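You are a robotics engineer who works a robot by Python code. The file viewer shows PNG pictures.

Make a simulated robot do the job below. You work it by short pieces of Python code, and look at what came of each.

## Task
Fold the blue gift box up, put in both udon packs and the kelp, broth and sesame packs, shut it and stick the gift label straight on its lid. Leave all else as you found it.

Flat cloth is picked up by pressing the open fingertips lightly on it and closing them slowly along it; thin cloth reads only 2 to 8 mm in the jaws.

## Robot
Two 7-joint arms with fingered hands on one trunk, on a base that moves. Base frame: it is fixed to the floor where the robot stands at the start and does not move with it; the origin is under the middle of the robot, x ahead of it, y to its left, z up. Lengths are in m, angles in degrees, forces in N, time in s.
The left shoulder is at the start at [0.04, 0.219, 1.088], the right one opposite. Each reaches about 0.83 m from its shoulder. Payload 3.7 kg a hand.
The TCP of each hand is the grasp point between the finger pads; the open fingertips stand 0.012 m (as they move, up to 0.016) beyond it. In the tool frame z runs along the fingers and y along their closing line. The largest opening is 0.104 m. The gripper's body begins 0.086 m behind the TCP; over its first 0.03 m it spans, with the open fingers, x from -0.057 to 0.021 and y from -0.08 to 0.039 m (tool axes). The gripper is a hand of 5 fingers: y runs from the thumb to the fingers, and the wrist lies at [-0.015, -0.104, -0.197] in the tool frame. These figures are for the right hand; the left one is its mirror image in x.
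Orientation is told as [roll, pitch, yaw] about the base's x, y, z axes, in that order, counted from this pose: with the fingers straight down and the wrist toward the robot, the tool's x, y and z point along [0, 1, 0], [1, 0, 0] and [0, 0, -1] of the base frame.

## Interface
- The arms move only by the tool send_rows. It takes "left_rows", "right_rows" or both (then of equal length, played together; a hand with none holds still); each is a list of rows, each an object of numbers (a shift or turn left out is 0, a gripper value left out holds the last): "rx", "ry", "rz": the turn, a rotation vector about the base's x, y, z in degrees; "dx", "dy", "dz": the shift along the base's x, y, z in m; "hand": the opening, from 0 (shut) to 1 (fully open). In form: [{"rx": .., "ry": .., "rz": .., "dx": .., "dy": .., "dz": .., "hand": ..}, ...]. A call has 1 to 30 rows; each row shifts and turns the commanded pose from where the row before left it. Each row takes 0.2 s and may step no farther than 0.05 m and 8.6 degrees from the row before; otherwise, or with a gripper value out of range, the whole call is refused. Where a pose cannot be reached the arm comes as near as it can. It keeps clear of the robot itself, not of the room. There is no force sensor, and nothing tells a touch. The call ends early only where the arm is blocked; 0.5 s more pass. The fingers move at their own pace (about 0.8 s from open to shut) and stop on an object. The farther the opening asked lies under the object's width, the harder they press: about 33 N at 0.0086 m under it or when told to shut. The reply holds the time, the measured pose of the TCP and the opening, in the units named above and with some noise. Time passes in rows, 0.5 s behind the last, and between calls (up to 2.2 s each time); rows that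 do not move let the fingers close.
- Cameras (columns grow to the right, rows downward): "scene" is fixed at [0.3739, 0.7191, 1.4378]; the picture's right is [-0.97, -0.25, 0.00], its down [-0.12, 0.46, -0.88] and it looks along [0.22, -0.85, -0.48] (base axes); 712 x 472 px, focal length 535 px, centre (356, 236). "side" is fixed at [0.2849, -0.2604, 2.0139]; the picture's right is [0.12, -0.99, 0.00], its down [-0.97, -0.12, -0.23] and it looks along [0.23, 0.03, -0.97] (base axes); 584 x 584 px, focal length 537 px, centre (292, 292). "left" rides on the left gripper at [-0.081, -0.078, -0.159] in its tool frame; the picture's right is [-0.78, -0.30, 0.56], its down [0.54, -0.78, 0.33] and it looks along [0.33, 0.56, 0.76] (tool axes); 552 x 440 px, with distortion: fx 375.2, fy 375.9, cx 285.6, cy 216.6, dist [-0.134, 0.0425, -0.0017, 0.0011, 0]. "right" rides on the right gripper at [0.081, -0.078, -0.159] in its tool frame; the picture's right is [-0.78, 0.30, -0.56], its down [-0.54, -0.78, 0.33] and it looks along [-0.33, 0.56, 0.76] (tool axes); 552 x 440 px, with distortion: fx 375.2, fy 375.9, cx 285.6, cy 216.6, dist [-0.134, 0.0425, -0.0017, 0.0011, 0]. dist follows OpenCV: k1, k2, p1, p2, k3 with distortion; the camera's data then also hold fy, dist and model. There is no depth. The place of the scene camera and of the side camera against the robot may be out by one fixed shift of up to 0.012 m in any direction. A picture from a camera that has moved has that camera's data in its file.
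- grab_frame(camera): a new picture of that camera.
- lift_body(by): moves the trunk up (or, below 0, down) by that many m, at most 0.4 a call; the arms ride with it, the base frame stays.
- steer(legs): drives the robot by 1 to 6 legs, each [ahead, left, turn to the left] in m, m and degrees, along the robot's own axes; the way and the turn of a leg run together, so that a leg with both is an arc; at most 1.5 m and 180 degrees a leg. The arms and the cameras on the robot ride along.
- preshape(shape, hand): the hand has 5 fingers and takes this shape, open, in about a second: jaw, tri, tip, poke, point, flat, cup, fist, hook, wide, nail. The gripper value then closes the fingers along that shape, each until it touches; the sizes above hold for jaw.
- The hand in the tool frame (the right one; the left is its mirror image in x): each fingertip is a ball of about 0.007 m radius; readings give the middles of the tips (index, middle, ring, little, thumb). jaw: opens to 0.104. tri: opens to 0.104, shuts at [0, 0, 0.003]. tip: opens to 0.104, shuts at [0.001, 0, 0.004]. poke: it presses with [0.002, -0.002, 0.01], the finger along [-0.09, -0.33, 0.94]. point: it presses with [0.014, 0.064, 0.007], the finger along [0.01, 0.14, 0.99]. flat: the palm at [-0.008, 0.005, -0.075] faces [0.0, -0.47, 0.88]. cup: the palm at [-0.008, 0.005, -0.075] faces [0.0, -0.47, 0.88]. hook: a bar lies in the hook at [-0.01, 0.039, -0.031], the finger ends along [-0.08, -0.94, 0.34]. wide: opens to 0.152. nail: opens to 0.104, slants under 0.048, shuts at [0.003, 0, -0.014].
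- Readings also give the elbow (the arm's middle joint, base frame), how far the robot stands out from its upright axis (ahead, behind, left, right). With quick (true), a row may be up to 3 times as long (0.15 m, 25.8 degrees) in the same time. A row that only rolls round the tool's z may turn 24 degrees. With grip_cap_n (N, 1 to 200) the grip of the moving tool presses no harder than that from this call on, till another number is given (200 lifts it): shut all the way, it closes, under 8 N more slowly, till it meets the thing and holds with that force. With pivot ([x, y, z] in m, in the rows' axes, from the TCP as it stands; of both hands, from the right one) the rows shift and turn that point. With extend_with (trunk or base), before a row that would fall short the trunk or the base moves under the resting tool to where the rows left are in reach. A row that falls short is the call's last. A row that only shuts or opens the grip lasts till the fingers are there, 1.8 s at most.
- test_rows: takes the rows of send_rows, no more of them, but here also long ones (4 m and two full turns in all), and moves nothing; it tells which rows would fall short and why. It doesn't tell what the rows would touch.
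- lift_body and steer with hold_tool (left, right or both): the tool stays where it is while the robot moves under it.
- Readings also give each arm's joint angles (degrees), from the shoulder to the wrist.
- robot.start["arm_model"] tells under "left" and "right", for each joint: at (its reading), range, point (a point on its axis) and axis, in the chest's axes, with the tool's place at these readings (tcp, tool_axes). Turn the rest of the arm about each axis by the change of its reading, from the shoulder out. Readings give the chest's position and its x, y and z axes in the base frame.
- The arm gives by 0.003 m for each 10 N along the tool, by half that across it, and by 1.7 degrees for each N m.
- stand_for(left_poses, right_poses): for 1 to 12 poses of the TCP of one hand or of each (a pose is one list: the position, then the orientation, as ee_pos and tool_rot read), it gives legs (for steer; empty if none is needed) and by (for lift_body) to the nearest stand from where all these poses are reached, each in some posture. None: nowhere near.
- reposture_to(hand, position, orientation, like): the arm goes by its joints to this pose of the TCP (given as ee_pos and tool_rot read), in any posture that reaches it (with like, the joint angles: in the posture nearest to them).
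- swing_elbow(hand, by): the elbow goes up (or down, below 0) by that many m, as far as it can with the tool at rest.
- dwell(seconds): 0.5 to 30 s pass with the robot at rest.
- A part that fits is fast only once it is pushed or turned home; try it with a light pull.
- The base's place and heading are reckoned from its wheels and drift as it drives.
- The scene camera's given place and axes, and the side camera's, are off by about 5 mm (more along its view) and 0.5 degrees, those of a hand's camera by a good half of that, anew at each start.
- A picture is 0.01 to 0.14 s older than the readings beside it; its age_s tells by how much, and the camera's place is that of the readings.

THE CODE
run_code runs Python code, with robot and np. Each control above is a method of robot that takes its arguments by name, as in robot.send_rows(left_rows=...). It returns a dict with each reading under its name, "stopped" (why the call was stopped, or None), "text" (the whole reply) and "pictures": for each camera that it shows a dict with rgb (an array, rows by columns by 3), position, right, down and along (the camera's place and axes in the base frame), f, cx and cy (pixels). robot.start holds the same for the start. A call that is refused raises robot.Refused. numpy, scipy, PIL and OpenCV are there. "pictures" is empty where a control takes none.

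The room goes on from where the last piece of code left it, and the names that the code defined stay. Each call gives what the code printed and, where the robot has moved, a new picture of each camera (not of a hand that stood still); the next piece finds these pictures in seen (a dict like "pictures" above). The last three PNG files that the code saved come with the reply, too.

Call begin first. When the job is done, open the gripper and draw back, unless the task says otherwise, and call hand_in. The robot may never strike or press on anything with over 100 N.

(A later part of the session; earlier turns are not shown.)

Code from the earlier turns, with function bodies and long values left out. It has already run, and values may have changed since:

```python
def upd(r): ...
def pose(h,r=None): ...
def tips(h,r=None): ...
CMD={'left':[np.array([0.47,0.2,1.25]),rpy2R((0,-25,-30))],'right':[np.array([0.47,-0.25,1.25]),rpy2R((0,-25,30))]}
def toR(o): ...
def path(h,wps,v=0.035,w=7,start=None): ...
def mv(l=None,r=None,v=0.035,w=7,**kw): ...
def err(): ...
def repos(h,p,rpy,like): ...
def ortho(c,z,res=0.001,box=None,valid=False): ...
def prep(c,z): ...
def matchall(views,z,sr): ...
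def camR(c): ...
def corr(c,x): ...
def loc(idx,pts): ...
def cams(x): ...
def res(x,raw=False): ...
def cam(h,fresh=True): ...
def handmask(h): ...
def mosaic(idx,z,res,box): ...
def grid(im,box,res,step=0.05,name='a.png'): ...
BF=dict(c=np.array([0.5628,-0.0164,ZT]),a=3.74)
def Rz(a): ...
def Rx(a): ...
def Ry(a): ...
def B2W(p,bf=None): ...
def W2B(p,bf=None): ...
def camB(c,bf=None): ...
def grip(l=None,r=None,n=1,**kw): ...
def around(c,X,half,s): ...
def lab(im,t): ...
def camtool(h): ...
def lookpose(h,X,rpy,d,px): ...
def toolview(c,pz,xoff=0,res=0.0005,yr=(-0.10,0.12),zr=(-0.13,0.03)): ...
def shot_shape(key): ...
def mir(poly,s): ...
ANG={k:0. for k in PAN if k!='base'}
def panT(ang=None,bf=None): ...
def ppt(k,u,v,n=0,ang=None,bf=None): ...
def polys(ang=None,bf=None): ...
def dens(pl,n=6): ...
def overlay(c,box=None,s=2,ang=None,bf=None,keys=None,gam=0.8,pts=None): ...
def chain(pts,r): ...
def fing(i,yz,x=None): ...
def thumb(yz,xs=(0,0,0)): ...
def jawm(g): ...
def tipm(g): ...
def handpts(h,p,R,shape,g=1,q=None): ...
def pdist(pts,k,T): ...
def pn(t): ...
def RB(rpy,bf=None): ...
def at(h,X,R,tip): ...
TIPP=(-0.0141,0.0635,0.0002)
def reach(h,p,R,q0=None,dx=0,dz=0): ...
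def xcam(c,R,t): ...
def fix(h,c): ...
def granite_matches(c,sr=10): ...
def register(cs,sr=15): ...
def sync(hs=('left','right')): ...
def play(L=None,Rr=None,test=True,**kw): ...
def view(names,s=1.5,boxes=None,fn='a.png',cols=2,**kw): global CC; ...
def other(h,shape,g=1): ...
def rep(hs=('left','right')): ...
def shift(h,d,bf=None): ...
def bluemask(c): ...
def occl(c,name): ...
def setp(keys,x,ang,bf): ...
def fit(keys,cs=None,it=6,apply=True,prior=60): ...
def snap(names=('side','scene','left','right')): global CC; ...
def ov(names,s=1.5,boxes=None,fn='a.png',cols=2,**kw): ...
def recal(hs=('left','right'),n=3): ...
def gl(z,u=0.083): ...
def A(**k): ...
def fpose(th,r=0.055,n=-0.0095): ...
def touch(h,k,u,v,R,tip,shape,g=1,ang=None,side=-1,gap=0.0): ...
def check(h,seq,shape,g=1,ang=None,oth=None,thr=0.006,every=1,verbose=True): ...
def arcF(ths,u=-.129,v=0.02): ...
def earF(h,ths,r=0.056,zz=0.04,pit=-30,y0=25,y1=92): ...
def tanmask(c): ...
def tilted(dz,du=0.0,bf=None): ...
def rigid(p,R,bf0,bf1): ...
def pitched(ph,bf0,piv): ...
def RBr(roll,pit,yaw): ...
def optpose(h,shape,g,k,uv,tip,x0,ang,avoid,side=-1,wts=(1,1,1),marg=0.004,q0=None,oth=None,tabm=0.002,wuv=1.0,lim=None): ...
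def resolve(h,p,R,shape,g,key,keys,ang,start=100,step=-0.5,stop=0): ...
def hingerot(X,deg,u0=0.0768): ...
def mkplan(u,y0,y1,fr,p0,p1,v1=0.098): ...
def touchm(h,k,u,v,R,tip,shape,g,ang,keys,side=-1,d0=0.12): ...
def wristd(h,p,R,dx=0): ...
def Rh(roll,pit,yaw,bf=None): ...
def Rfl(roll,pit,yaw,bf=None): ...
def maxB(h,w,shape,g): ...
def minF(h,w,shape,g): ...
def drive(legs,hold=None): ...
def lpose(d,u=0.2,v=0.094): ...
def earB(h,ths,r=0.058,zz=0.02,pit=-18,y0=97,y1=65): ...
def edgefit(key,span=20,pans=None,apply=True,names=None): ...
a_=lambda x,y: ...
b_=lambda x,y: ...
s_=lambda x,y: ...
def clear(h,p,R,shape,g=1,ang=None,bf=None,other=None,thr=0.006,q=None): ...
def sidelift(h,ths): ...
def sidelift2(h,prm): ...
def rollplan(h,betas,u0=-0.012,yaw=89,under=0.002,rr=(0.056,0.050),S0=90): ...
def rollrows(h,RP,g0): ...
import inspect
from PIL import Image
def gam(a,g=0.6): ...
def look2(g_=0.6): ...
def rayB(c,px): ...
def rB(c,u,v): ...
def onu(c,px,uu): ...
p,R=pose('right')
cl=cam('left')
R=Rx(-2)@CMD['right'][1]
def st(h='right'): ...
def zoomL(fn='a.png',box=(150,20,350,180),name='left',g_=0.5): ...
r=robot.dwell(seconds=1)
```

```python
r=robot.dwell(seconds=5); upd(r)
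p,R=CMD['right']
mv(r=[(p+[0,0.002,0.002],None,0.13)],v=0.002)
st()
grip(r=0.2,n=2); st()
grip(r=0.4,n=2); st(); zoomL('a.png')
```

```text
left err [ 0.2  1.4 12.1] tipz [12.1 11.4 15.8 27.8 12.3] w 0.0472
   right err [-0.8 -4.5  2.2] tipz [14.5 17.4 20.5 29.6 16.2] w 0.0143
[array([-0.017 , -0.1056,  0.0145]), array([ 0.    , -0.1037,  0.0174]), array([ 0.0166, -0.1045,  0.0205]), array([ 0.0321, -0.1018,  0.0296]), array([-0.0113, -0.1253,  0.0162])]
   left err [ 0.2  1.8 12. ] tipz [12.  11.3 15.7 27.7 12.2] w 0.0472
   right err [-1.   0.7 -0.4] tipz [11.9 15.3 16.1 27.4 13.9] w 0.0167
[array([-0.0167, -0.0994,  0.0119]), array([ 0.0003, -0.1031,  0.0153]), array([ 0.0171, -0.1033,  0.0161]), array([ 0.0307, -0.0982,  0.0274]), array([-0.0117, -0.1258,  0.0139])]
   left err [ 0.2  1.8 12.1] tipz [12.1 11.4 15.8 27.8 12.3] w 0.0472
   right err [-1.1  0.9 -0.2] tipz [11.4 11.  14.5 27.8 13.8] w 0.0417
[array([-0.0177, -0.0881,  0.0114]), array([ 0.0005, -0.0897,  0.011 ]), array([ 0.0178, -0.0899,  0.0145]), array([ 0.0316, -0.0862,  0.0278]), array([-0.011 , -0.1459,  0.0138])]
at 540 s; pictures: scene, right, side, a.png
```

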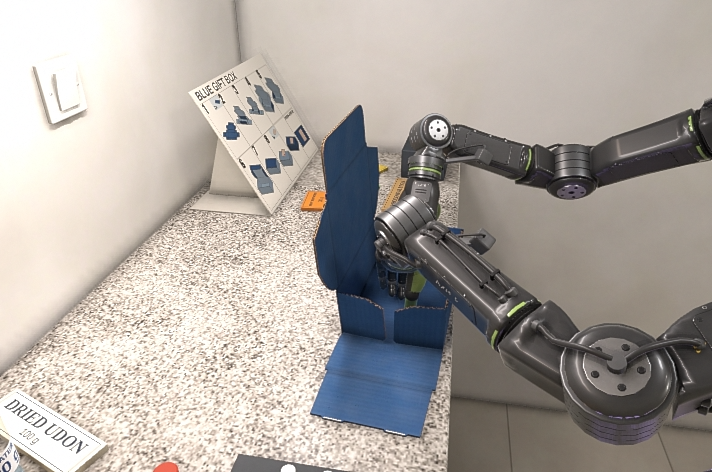

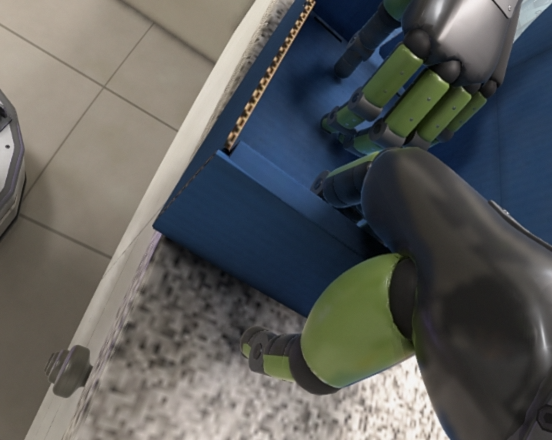

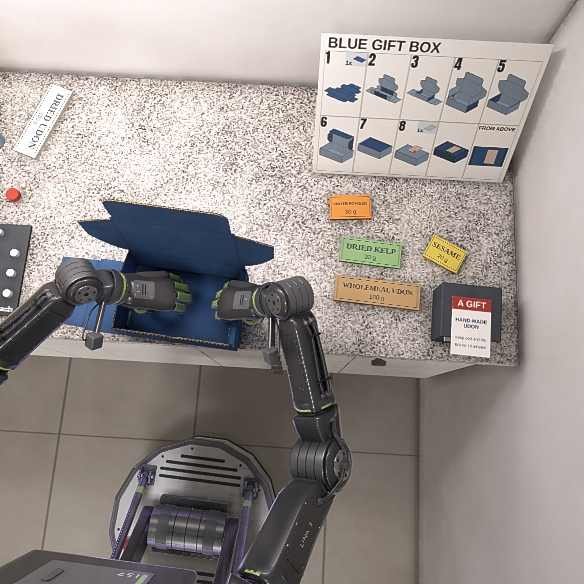

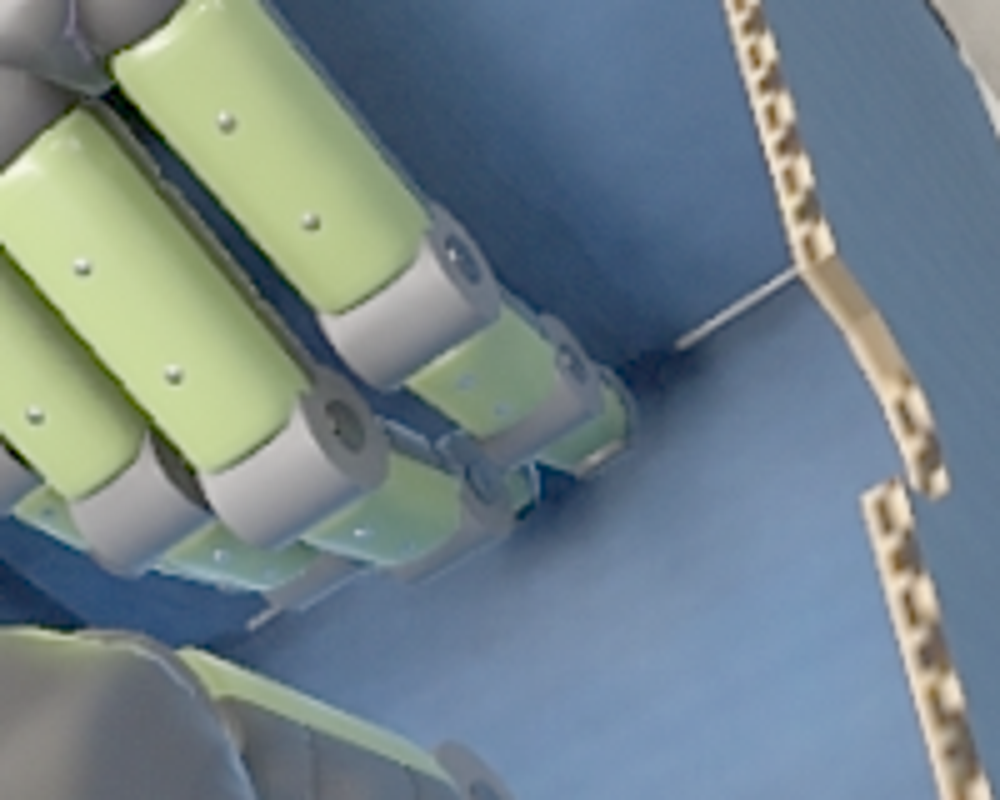

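```python
p,R=CMD['right']
mv(r=[(B2W((-0.010,-0.119,0.019)),R,0.4)],v=0.01)
grip(r=0.0,n=3); st()
pl,Rl=CMD['left']
mv(l=[(pl+[0,0,0.03],None),(pl+[0,0.01,0.12],None)],v=0.02)
st()
snap(); look2()
```

```text
left err [ 0.4  1.1 12. ] tipz [12.  12.6 15.7 27.7 12.6] w 0.0471
   right err [-1.7 -5.3 -2.4] tipz [13.4 14.5 17.4 28.  15.7] w 0.0142
[array([-0.0177, -0.105 ,  0.0134]), array([-0.0004, -0.1049,  0.0145]), array([ 0.0151, -0.1052,  0.0174]), array([ 0.0319, -0.1037,  0.028 ]), array([-0.0116, -0.1231,  0.0157])]
   left err [0.4 0.5 1. ] tipz [120.4 120.8 124.7 136.6 121.8] w 0.0468
   right err [-1.  -1.1 -1. ] tipz [14.8 15.5 19.1 31.  17.1] w 0.0139
[array([-0.0171, -0.1008,  0.0148]), array([-0.0009, -0.1004,  0.0155]), array([ 0.0161, -0.101 ,  0.0191]), array([ 0.032 , -0.1009,  0.031 ]), array([-0.0109, -0.1189,  0.0171])]
at 546 s; pictures: scene, right, left, side, a.png, b.png
```

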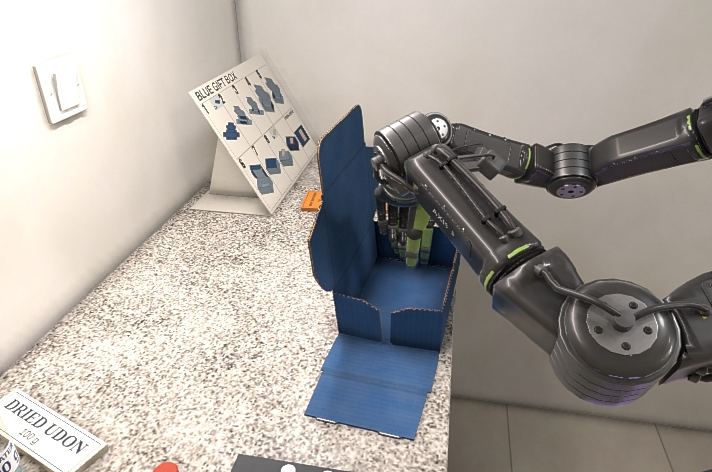

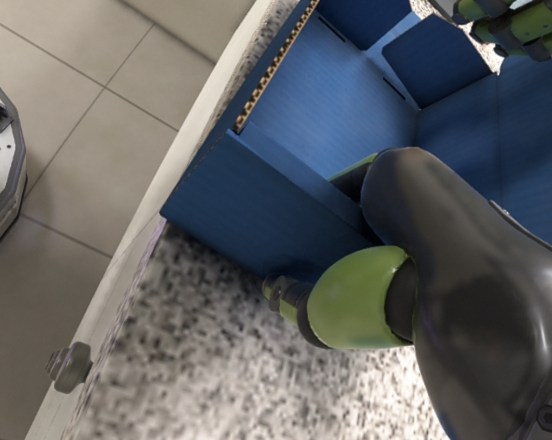

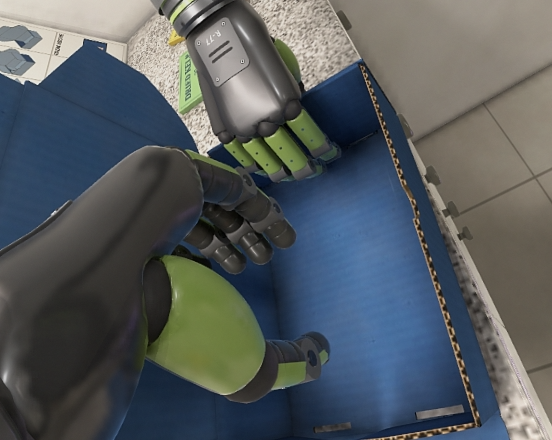

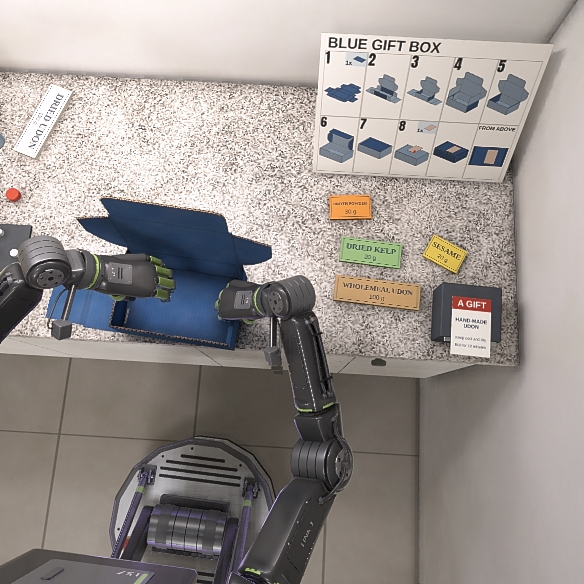

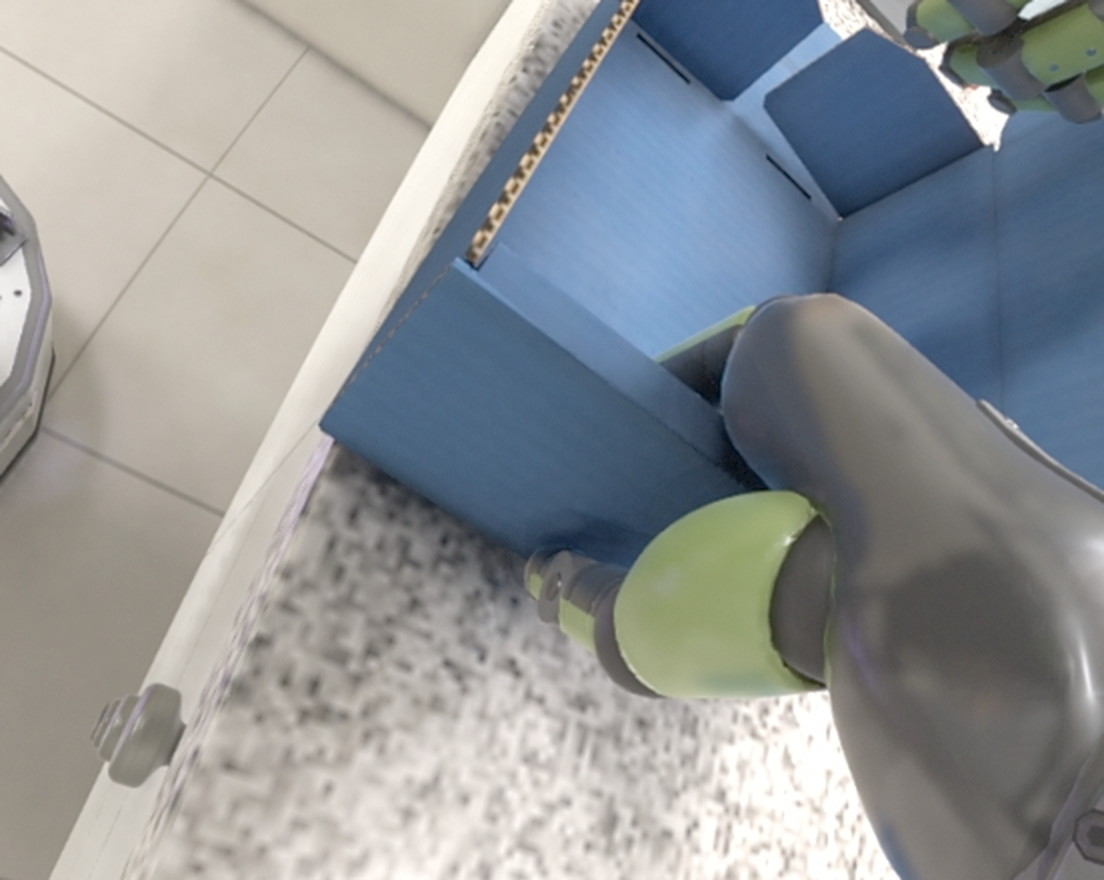

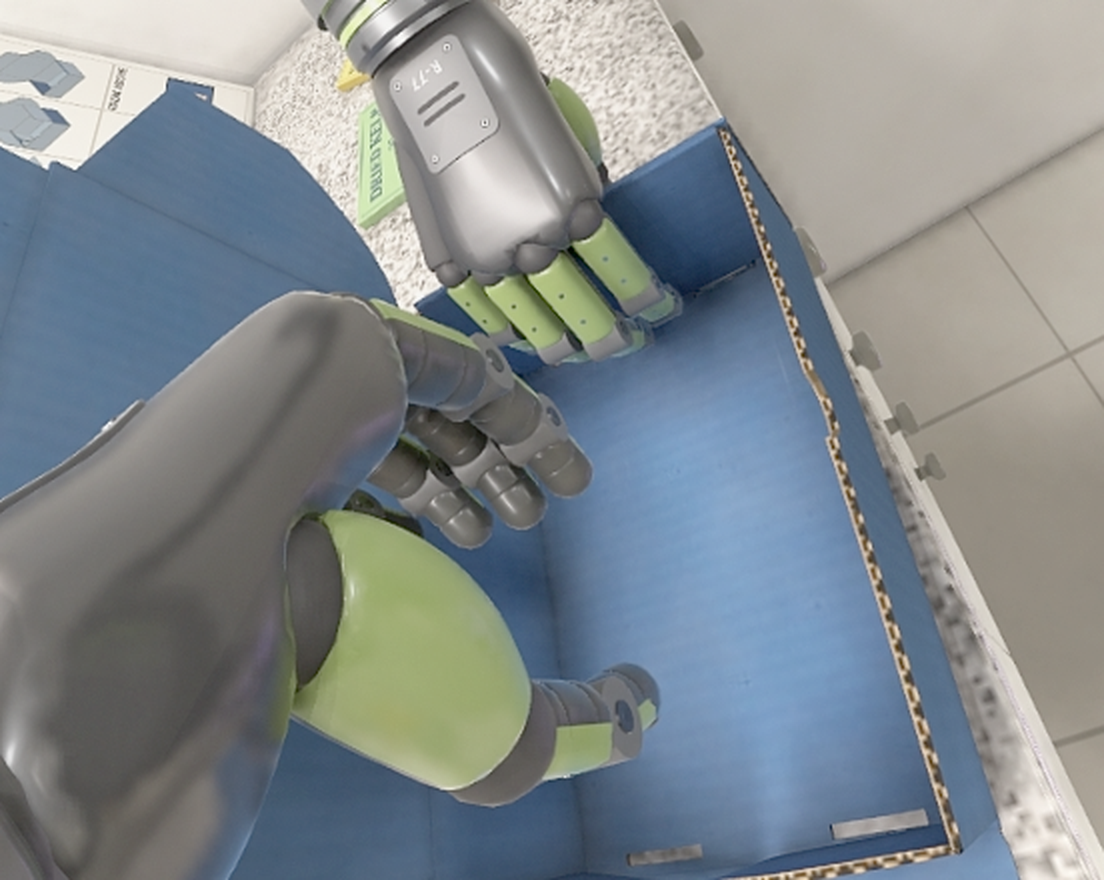

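```python
ANG.update(Rr=85,Ir=95)
snap(); fit(['x','y','a','r','p','B','L'])
print(BF)
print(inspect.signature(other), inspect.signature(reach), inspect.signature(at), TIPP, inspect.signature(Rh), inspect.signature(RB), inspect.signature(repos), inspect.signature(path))
ov(['left','right','scene','side'],1.3,fn='c.png')
```

```text
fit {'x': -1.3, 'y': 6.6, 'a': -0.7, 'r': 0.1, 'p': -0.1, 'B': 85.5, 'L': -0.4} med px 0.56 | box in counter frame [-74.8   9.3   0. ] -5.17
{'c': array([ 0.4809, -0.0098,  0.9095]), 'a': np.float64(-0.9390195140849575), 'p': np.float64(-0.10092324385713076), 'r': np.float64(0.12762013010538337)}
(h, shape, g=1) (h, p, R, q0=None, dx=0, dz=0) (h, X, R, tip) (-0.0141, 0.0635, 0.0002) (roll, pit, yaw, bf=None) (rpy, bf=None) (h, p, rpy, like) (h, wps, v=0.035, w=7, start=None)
at 546 s; pictures: c.png
```

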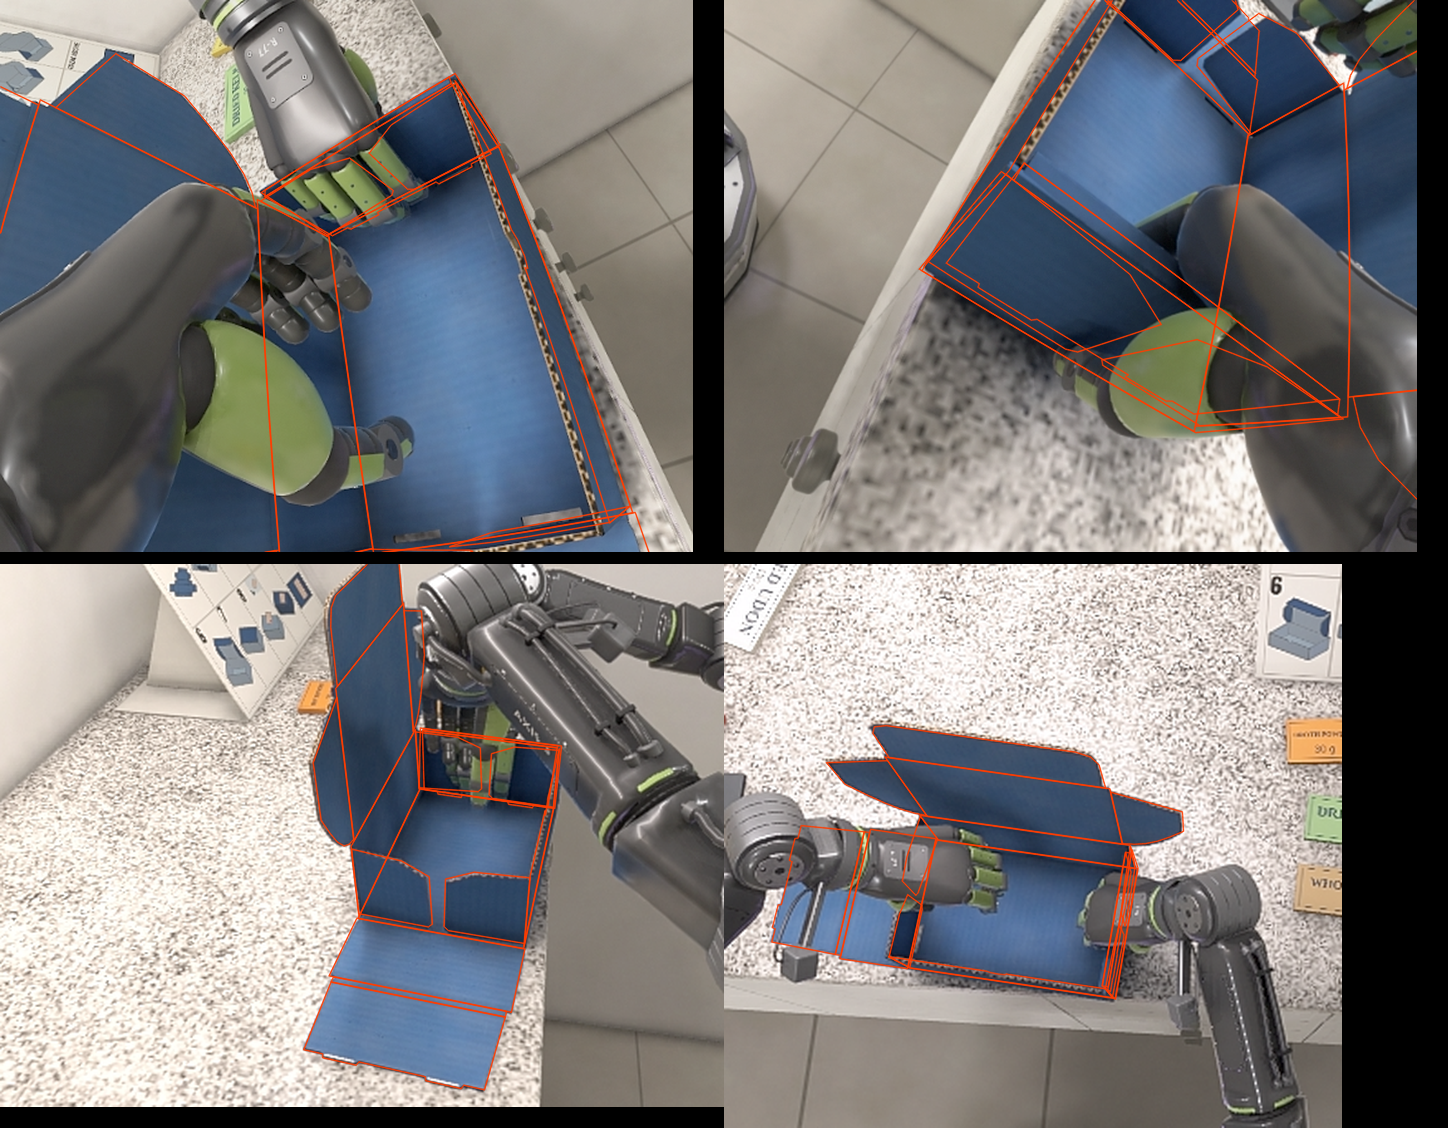

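```python
oth=other('right','jaw',0.1)
for u in (-0.058,-0.05):
  for rpy in [(0,0,0),(0,-15,0),(0,-15,-20),(0,-25,-20),(-15,-15,0),(-15,-15,-20),(0,-15,-40),(0,-30,-40),(0,10,-20)]:
    R=RB(rpy); X=B2W((u,-0.112,0.081+0.007+0.003))
    p=at('left',X,R,TIPP if TIPP[0]<0 else TIPP)
    print(u,rpy,np.round(R[:,2],2),W2B(p).round(3),reach('left',p,R),clear('left',p,R,'point',1,other=oth,thr=0.02))
```

```text
Traceback (most recent call last):
  File "code118", line 6, in <module>
    print(u,rpy,np.round(R[:,2],2),W2B(p).round(3),reach('left',p,R),clear('left',p,R,'point',1,other=oth,thr=0.02))
                                   ~~~^^^
  File "code12", line 7, in W2B
    def W2B(p,bf=None): bf=bf or BF; return (np.array(p,float)-bf['c'])@Rz(bf['a'])
                                             ~~~~~~~~^^^^^^^^^
ValueError: setting an array element with a sequence. The requested array has an inhomogeneous shape after 2 dimensions. The detected shape was (2, 3) + inhomogeneous part.
at 546 s; pictures: none, as the robot has not moved
```

```python
R=RB((0,0,0))
print([ (R.T@(np.zeros(3)-at(h,np.zeros(3),R,TIPP)[0])).round(4) for h in ('left','right')])
for u in (-0.058,):
  for rpy in [(0,0,0),(0,-15,0),(0,-15,-20),(0,-25,-20),(-15,-15,0),(-15,-15,-20),(0,-15,-40),(0,-30,-40),(0,10,-20),(0,10,-40)]:
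    R=RB(rpy); X=B2W((u,-0.112,0.081+0.007+0.003))
    p=at('left',X,R,TIPP)[0]
    print(u,rpy,np.round(R[:,2],2),W2B(p).round(3),reach('left',p,R),clear('left',p,R,'point',1,other=oth,thr=0.02))
```

```text
[array([-0.0141,  0.0635,  0.0002]), array([0.0141, 0.0635, 0.0002])]
-0.058 (0, 0, 0) [ 0.  0. -1.] [-0.122 -0.098  0.091] (array([  68.8922,   -2.7899,  -72.6156,   99.4496,   31.3989, -108.84  ,   80.4582]), np.float64(1.0448464666320833e-05), array([[-0.0367,  0.1527,  1.2098],
       [-0.0371,  0.2212,  1.2097],
       [ 0.0515,  0.2169,  1.1753],
       [ 0.2596,  0.1879,  1.1008],
       [ 0.2704,  0.0965,  1.1277],
       [ 0.2536, -0.089 ,  1.1978],
       [ 0.2867, -0.0895,  1.154 ]])) {'F': (13.8, 'i2'), 'eFr': (8.0, 'i2'), 'Sr': (5.1, 'i2'), 'Rr': (1.6, 'i2'), 'Ir': (1.6, 'i2'), 'other': (21.4, 'i1', 'palm')}
-0.058 (0, -15, 0) [ 0.26 -0.   -0.97] [-0.119 -0.098  0.075] (array([  56.8246,   -3.3688,  -74.5817,  105.945 ,    4.0866, -109.5273,   75.1852]), np.float64(1.9991163435848353e-06), array([[-0.0367,  0.1527,  1.2098],
       [-0.0371,  0.2212,  1.2097],
       [ 0.0424,  0.2158,  1.1576],
       [ 0.2296,  0.1843,  1.0409],
       [ 0.2341,  0.0927,  1.0688],
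       [ 0.2082, -0.0883,  1.1476],
       [ 0.2516, -0.0889,  1.1138]])) {'F': (14.1, 'i2'), 'eFr': (8.2, 'i2'), 'Sr': (5.2, 'i2'), 'Rr': (1.7, 'i2'), 'Ir': (1.7, 'i2'), 'other': (24.5, 'i1', 'palm')}
-0.058 (0, -15, -20) [ 0.24 -0.09 -0.97] [-0.111 -0.078  0.075] (array([ 65.8338,  11.8751, -79.5659, 114.2913,  19.8473, -88.334 ,  70.7486]), np.float64(2.08468936222964e-05), array([[-0.0367,  0.1527,  1.2098],
       [-0.0371,  0.2212,  1.2097],
       [ 0.0477,  0.2411,  1.1714],
       [ 0.2507,  0.2683,  1.0835],
       [ 0.2574,  0.1741,  1.0994],
       [ 0.2322, -0.0174,  1.1476],
       [ 0.2727, -0.0329,  1.1138]])) {'F': (14.1, 'i2'), 'eFr': (8.1, 'i2'), 'Sr': (5.0, 'i2'), 'Rr': (1.7, 'i2'), 'Ir': (1.7, 'i2'), 'other': (23.7, 'i1', 'palm')}
-0.058 (0, -25, -20) [ 0.39 -0.15 -0.91] [-0.107 -0.079  0.064] (array([ 49.8311,  11.634 , -73.491 , 116.9116,  -1.4423, -84.9742,  62.1339]), np.float64(2.714286091810042e-05), array([[-0.0367,  0.1527,  1.2098],
       [-0.0371,  0.2212,  1.2097],
       [ 0.0339,  0.2406,  1.1494],
       [ 0.2062,  0.2671,  1.0105],
       [ 0.219 ,  0.1753,  1.0347],
       [ 0.2114, -0.0094,  1.1083],
       [ 0.2568, -0.0268,  1.0826]])) {'F': (14.2, 'i2'), 'eFr': (8.2, 'i2'), 'Sr': (5.1, 'i2'), 'Rr': (1.8, 'i2'), 'Ir': (1.8, 'i2'), 'other': (25.6, 'i1', 'palm')}
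-0.058 (-15, -15, 0) [ 0.25 -0.26 -0.93] [-0.118 -0.098  0.071] (array([ 58.2878,   6.8993, -77.0495, 113.5995,   9.4918, -95.3249,  88.0778]), np.float64(3.0334188696703226e-05), array([[-0.0367,  0.1527,  1.2098],
       [-0.0371,  0.2212,  1.2097],
       [ 0.0431,  0.2329,  1.1599],
       [ 0.2346,  0.2409,  1.046 ],
       [ 0.2394,  0.1478,  1.0683],
       [ 0.2128, -0.0382,  1.1339],
       [ 0.2555, -0.0503,  1.1015]])) {'F': (14.1, 'i2'), 'eFr': (8.1, 'i2'), 'Sr': (5.0, 'i2'), 'Rr': (1.7, 'i2'), 'Ir': (1.7, 'i2'), 'other': (24.1, 'i1', 'palm')}
-0.058 (-15, -15, -20) [ 0.14 -0.33 -0.93] [-0.11  -0.078  0.071] (array([ 54.1329,  17.8549, -68.109 , 116.1575,  21.5893, -74.63  ,  65.6546]), np.float64(1.943556231814775e-05), array([[-0.0367,  0.1527,  1.2098],
       [-0.0371,  0.2212,  1.2097],
       [ 0.0361,  0.2506,  1.1564],
       [ 0.2157,  0.3016,  1.0347],
       [ 0.24  ,  0.2126,  1.0604],
       [ 0.2536,  0.028 ,  1.1339],
       [ 0.2896,  0.0021,  1.1015]])) {'F': (14.0, 'i2'), 'eFr': (8.0, 'i2'), 'Sr': (4.9, 'i2'), 'Rr': (1.6, 'i2'), 'Ir': (1.6, 'i2'), 'other': (22.2, 'i1', 'palm')}
-0.058 (0, -15, -40) [ 0.2  -0.17 -0.97] [-0.096 -0.062  0.075] (array([ 57.4545,  19.8549, -66.6225, 113.3596,  31.1853, -70.3716,  40.8184]), np.float64(1.0187758262230927e-05), array([[-0.0367,  0.1527,  1.2098],
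       [-0.0371,  0.2212,  1.2097],
       [ 0.0381,  0.2537,  1.1613],
       [ 0.2231,  0.3126,  1.0517],
       [ 0.2535,  0.2253,  1.077 ],
       [ 0.279 ,  0.0409,  1.1476],
       [ 0.3117,  0.0126,  1.1138]])) {'F': (14.0, 'i2'), 'eFr': (8.0, 'i2'), 'Sr': (4.9, 'i2'), 'Rr': (1.6, 'i2'), 'Ir': (1.6, 'i2'), 'other': (22.8, 'i1', 'palm')}
-0.058 (0, -30, -40) [ 0.38 -0.33 -0.87] [-0.091 -0.066  0.059] (array([ 40.2785,  21.2814, -60.2663, 116.5611,  12.0859, -56.0051,  37.0856]), np.float64(2.4470794097248412e-06), array([[-0.0367,  0.1527,  1.2098],
       [-0.0371,  0.2212,  1.2097],
       [ 0.02  ,  0.2558,  1.1419],
       [ 0.1646,  0.3207,  0.9852],
       [ 0.2046,  0.2371,  1.0097],
       [ 0.2557,  0.0611,  1.0874],
       [ 0.294 ,  0.028 ,  1.0659]])) {'F': (7.1, 'r1'), 'eFr': (8.2, 'i2'), 'Sr': (5.0, 'i2'), 'Rr': (1.8, 'i2'), 'Ir': (1.8, 'i2'), 'other': (25.0, 'i1', 'palm')}
-0.058 (0, 10, -20) [-0.16  0.06 -0.98] [-0.112 -0.077  0.102] (array([ 82.6978,   6.7508, -79.2542,  96.0971,  58.8918, -89.3571,  64.6621]), np.float64(3.3496794769041924e-06), array([[-0.0367,  0.1527,  1.2098],
       [-0.0371,  0.2212,  1.2097],
       [ 0.0566,  0.2328,  1.1975],
       [ 0.2779,  0.2404,  1.1722],
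       [ 0.3014,  0.1487,  1.1873],
       [ 0.309 , -0.0468,  1.224 ],
       [ 0.3323, -0.0557,  1.1751]])) {'F': (13.7, 'i2'), 'eFr': (7.9, 'i2'), 'Sr': (4.9, 'i2'), 'Rr': (1.5, 'i2'), 'Ir': (1.5, 'i2'), 'other': (18.8, 'i1', 'palm')}
-0.058 (0, 10, -40) [-0.13  0.11 -0.98] [-0.097 -0.061  0.102] (array([ 75.8786,   9.9383, -70.1594,  94.1844,  60.1139, -86.3109,  36.3776]), np.float64(9.351381385704612e-06), array([[-0.0367,  0.1527,  1.2098],
       [-0.0371,  0.2212,  1.2097],
       [ 0.0537,  0.238 ,  1.1866],
       [ 0.2703,  0.2587,  1.1384],
       [ 0.3062,  0.1733,  1.1628],
       [ 0.341 , -0.0129,  1.224 ],
       [ 0.3599, -0.0292,  1.175 ]])) {'F': (13.6, 'i2'), 'eFr': (7.8, 'i2'), 'Sr': (4.8, 'i2'), 'Rr': (1.4, 'i2'), 'Ir': (1.4, 'i2'), 'other': (18.6, 'i1', 'palm')}
at 546 s; pictures: none, as the robot has not moved
```

```python
R=RB((0,-12,-35))
X=B2W((-0.056,-0.112,0.081+0.007+0.015))
p=at('left',X,R,TIPP)[0]
mv(l=[(p+[-0.02,0.07,0.06],R)])
r=robot.preshape(shape='point',hand='left'); upd(r)
mv(l=[(p+[0,0,0.02],R),(p,R)],v=0.02)
rep(['left','right']); print(W2B(tips('left')[0]))
snap(); look2()
```

```text
left err [-2.1  1.5  1.3] tipz [103.8 146.1 150.4 155.2 124.9] w 0.0963
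   right err [-1.  -1.3 -0.9] tipz [14.9 16.4 18.8 29.3 17.5] w 0.0136
[-0.0586 -0.11    0.1038]
at 551 s; pictures: scene, left, side, a.png, b.png
```

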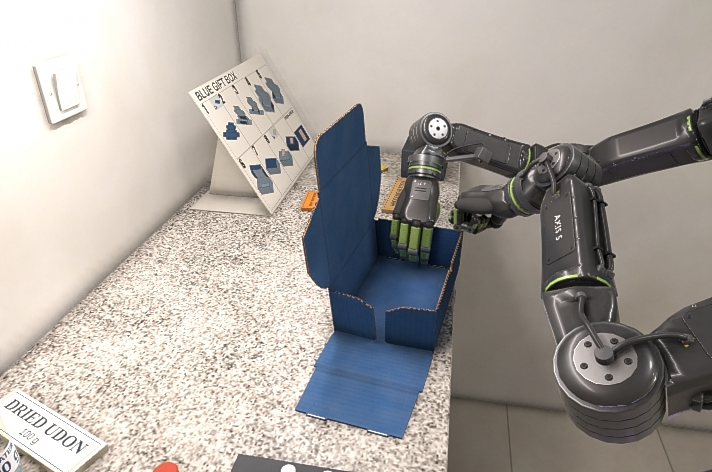

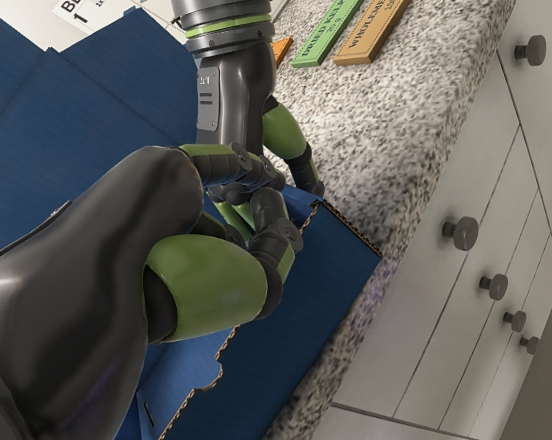

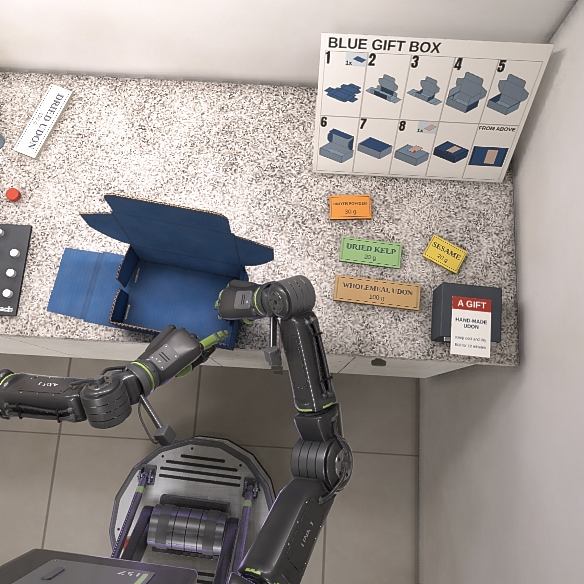

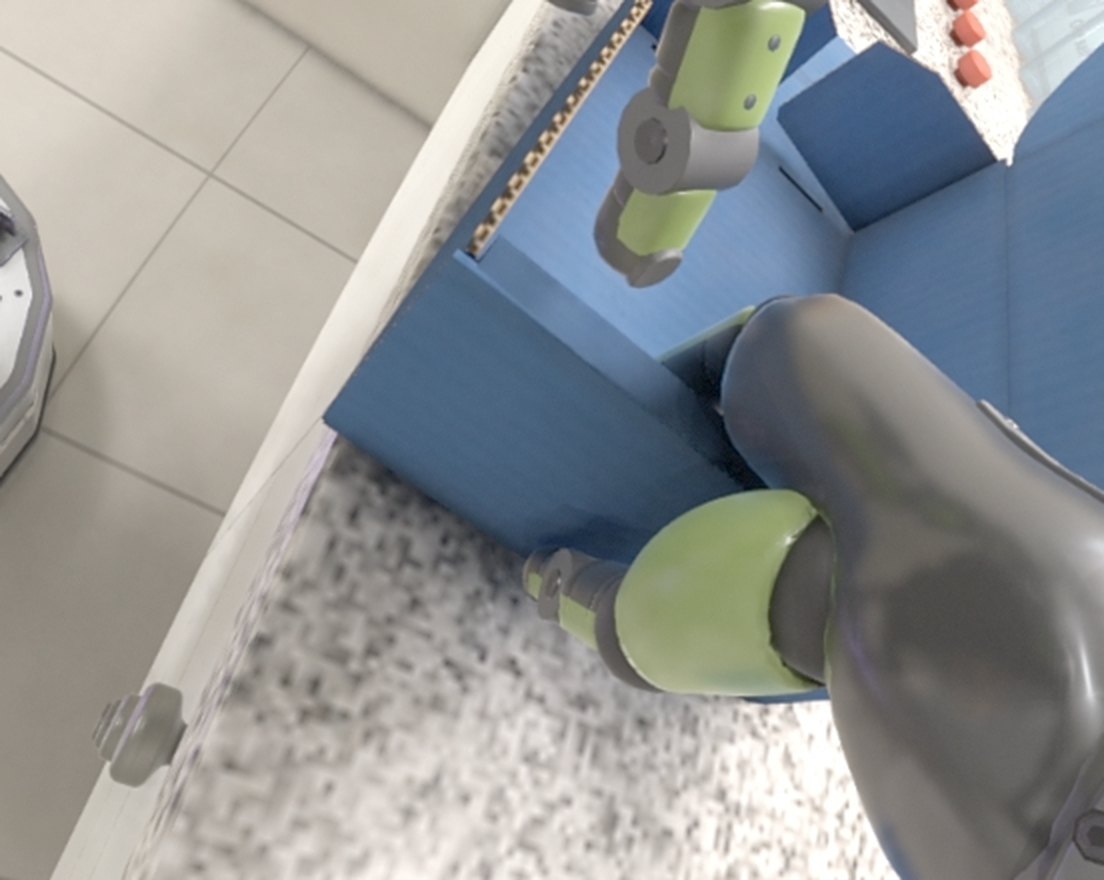

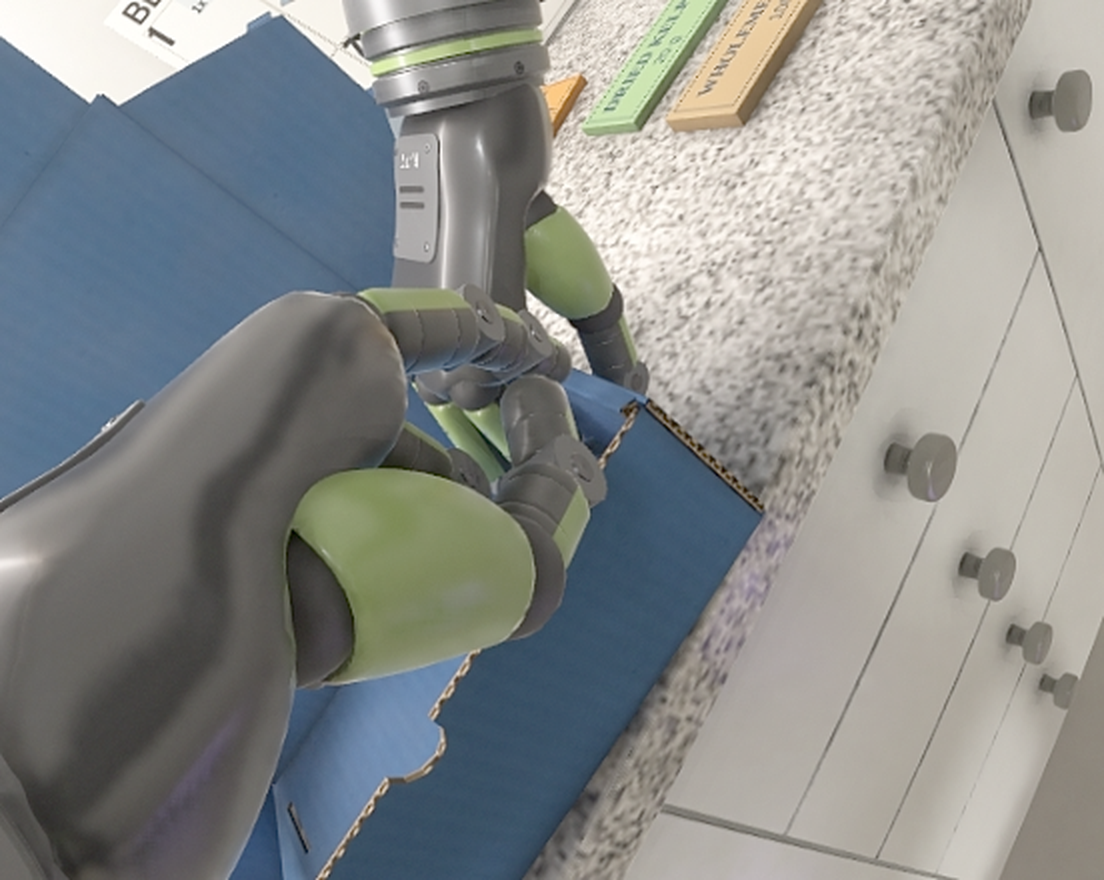

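```python
snap(); fit(['x','y','a','r','p','B'])
zoomL('a.png',(275,170,375,270),'left',0.6)
zoomL('b.png',(205,95,305,195),'right',0.6)
ov(['left','right'],1.3,fn='c.png')
```

```text
fit {'x': 3.1, 'y': -0.8, 'a': -2.3, 'r': -0.0, 'p': -0.3, 'B': 85.3} med px 0.43 | box in counter frame [-71.7   8.2   0. ] -7.44
at 551 s; pictures: a.png, b.png, c.png
```

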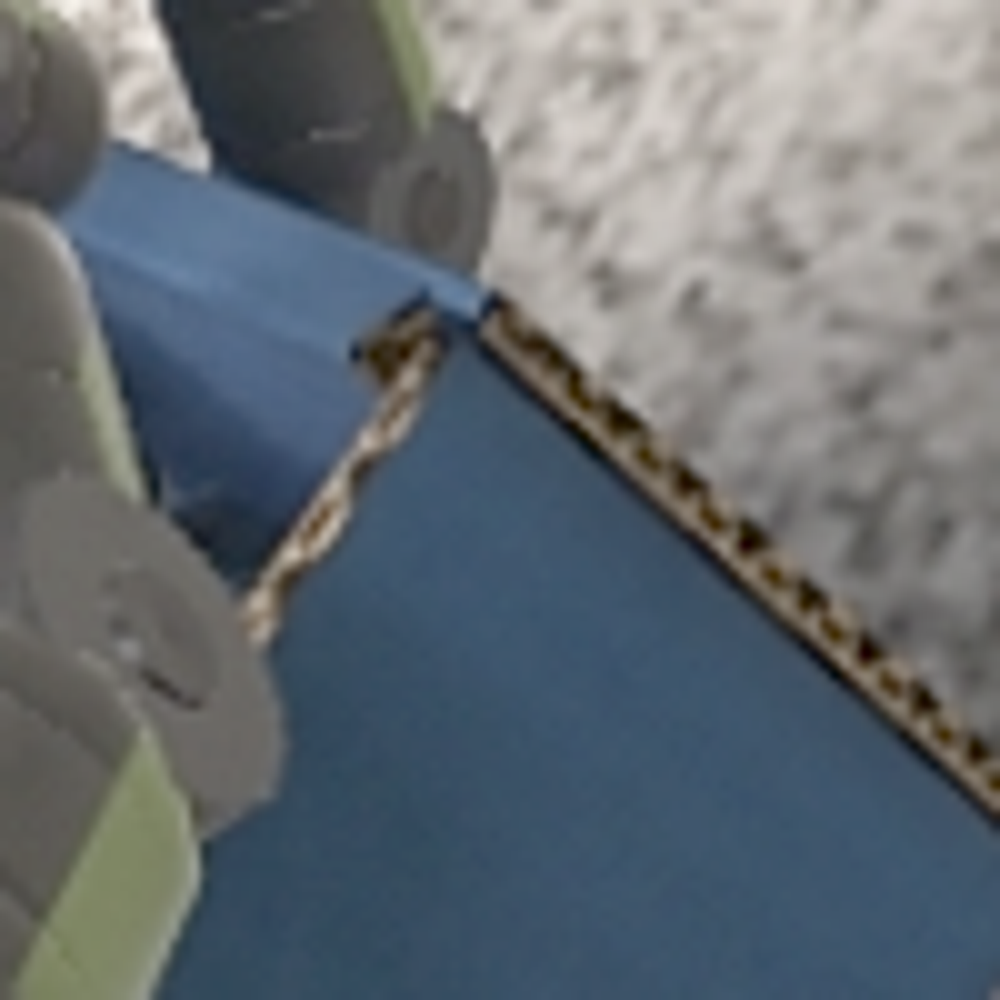

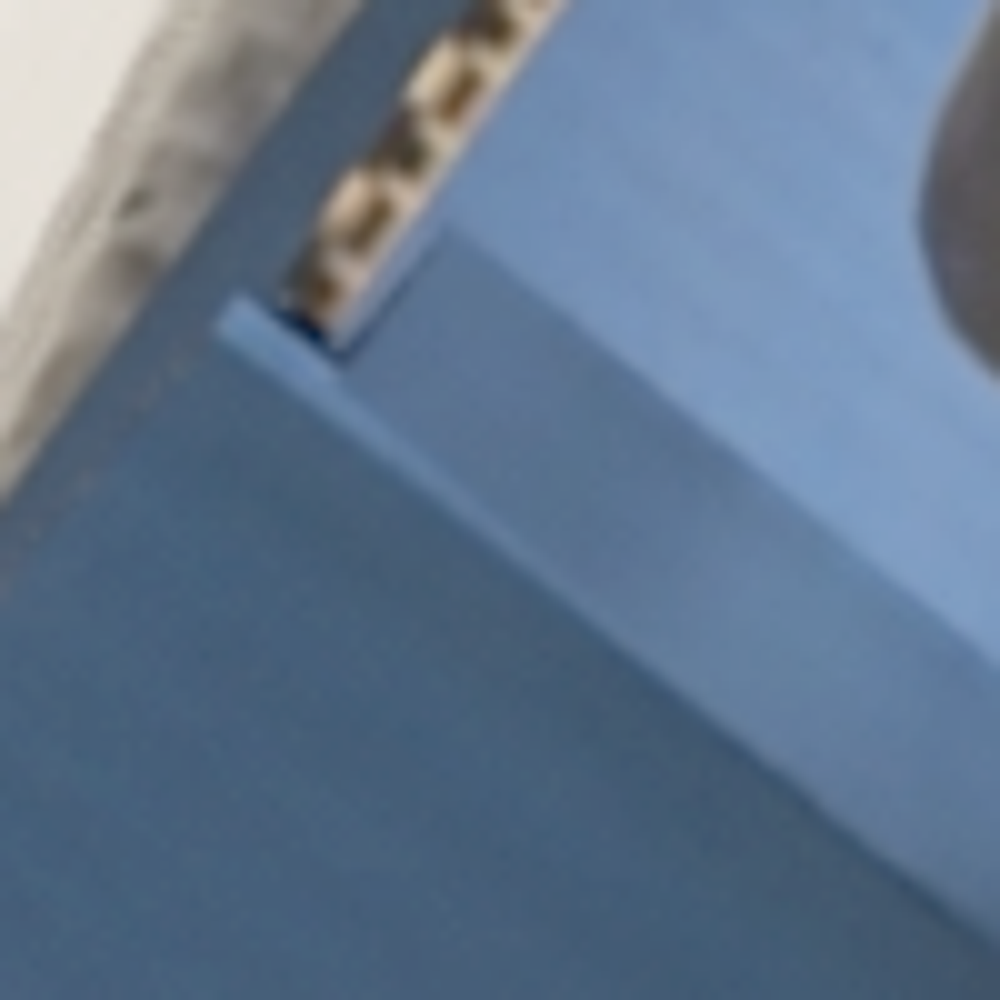

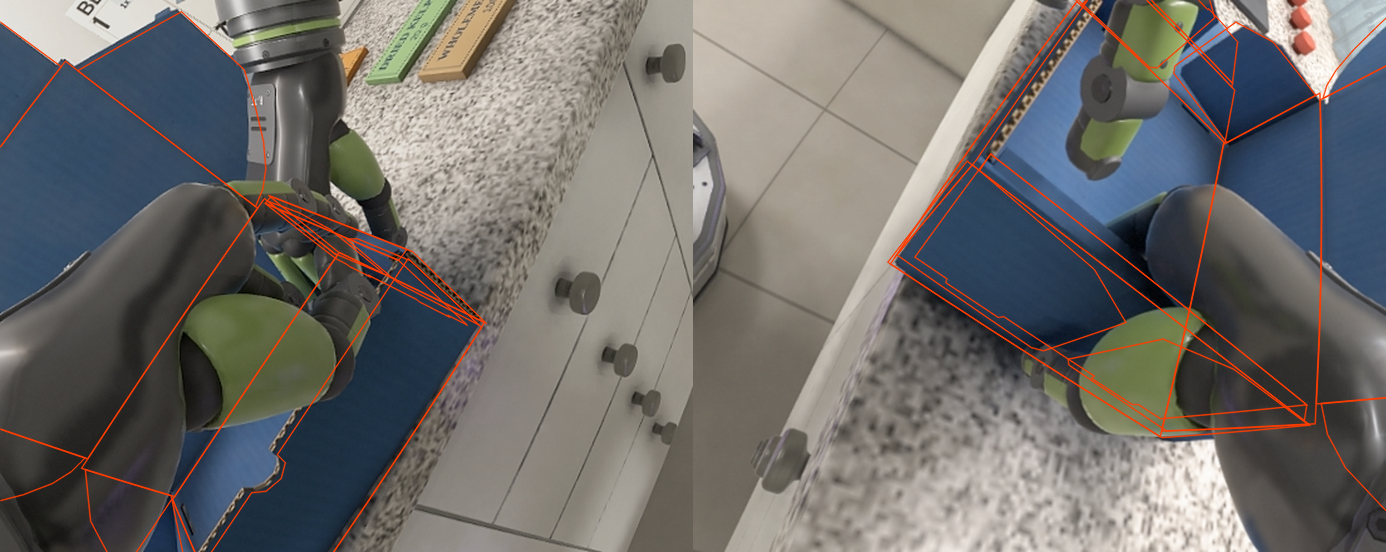

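```python
cl,cr=CC['left'],CC['right']
def tri2(c1,p1,c2,p2):
    o1,d1=rB(c1,*p1); o2,d2=rB(c2,*p2)
    t=np.linalg.lstsq(np.c_[d1,-d2],o2-o1,rcond=None)[0]
    a=o1+d1*t[0]; b=o2+d2*t[1]
    return ((a+b)/2).round(4), round(float(np.linalg.norm(a-b)),4)
print('inner',tri2(cl,(310.0,205.0),cr,(249.0,117.0)))
print('outer root',tri2(cl,(317.0,199.0),cr,(238.5,132)))
print('wall corner',tri2(cl,(324.0,199.0),cr,(226.0,127.0)))
for px in [(249,117),(304.5,161)]:
    o,d=rB(cr,*px); print([(o+d*(z-o[2])/d[2]).round(4) for z in (0.080,0.083)])
print(W2B(tips('left')[0]), err())
```

```text
inner (array([-0.0725, -0.1125,  0.0836]), 0.0007)
outer root (array([-0.0723, -0.1182,  0.0811]), 0.0001)
wall corner (array([-0.0767, -0.1197,  0.0808]), 0.0005)
[array([-0.0719, -0.1087,  0.08  ]), array([-0.0722, -0.1116,  0.083 ])]
[array([-0.0461, -0.1085,  0.08  ]), array([-0.0473, -0.1114,  0.083 ])]
left pos [ 0.379  -0.0714  1.0008] err mm [-2.1  1.5  1.3] rot [ 0.  -0.  -0.4] w 0.0963 q [ 63.  18. -69. 114.  33. -77.  48.]
right pos [ 0.4707 -0.1366  0.9276] err mm [-1.  -1.3 -0.9] rot [-0.  -0.1 -0. ] w 0.0136 q [ 53.  22. -32.  70.  73. -94. -61.]
[-0.0574 -0.1116  0.1038] None
at 551 s; pictures: none, as the robot has not moved
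```

```python
R=CMD['left'][1]
def tipto(h,uvz,i=0,v=0.005,R=None):
    # move commanded pose so that the free finger tip i would be at uvz (offset from the free-air reading)
    return
off=tips('left')[0]-CMD['left'][0]
def goL(uvz,v=0.004):
    mv(l=[(B2W(uvz)-off,None)],v=v); rep(['left','right']); print('   tip',W2B(tips('left')[0]).round(4))
goL((-0.056,-0.1138,0.094),0.006)
zoomL('a.png',(205,75,345,215),'right',0.6)
for z in (0.088,0.084,0.080): goL((-0.056,-0.1138,z))
zoomL('b.png',(205,75,345,215),'right',0.6)
zoomL('c.png',(275,170,375,270),'left',0.6)
```

```text
left err [-2.5  0.8  1.4] tipz [ 94.1 136.4 140.7 145.5 115.2] w 0.0963
   right err [-1.  -1.5 -1.1] tipz [14.7 16.2 19.5 29.5 17.3] w 0.0137
   tip [-0.0565 -0.1146  0.0941]
   left err [-2.2 -0.6  2. ] tipz [ 88.9 130.9 135.2 140.  109.9] w 0.0963
   right err [-1.  -1.5 -1.4] tipz [14.4 15.9 19.2 28.7 17. ] w 0.0137
   tip [-0.056  -0.1158  0.0889]
   left err [-3.1 -1.   3.5] tipz [ 88.7 128.3 132.4 137.2 107.6] w 0.0
   right err [-1.5 -1.2 -2.2] tipz [13.6 15.1 18.4 27.9 15.4] w 0.0137
   tip [-0.0557 -0.1179  0.0887]
   left err [-1.2 -0.5  6.3] tipz [ 88.3 126.9 131.1 135.9 106.6] w 0.0
   right err [-1.4 -1.2 -2.7] tipz [13.1 14.5 17.7 27.2 14.9] w 0.0137
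   tip [-0.0532 -0.1177  0.0883]
at 554 s; pictures: scene, left, side, a.png, b.png, c.png
```

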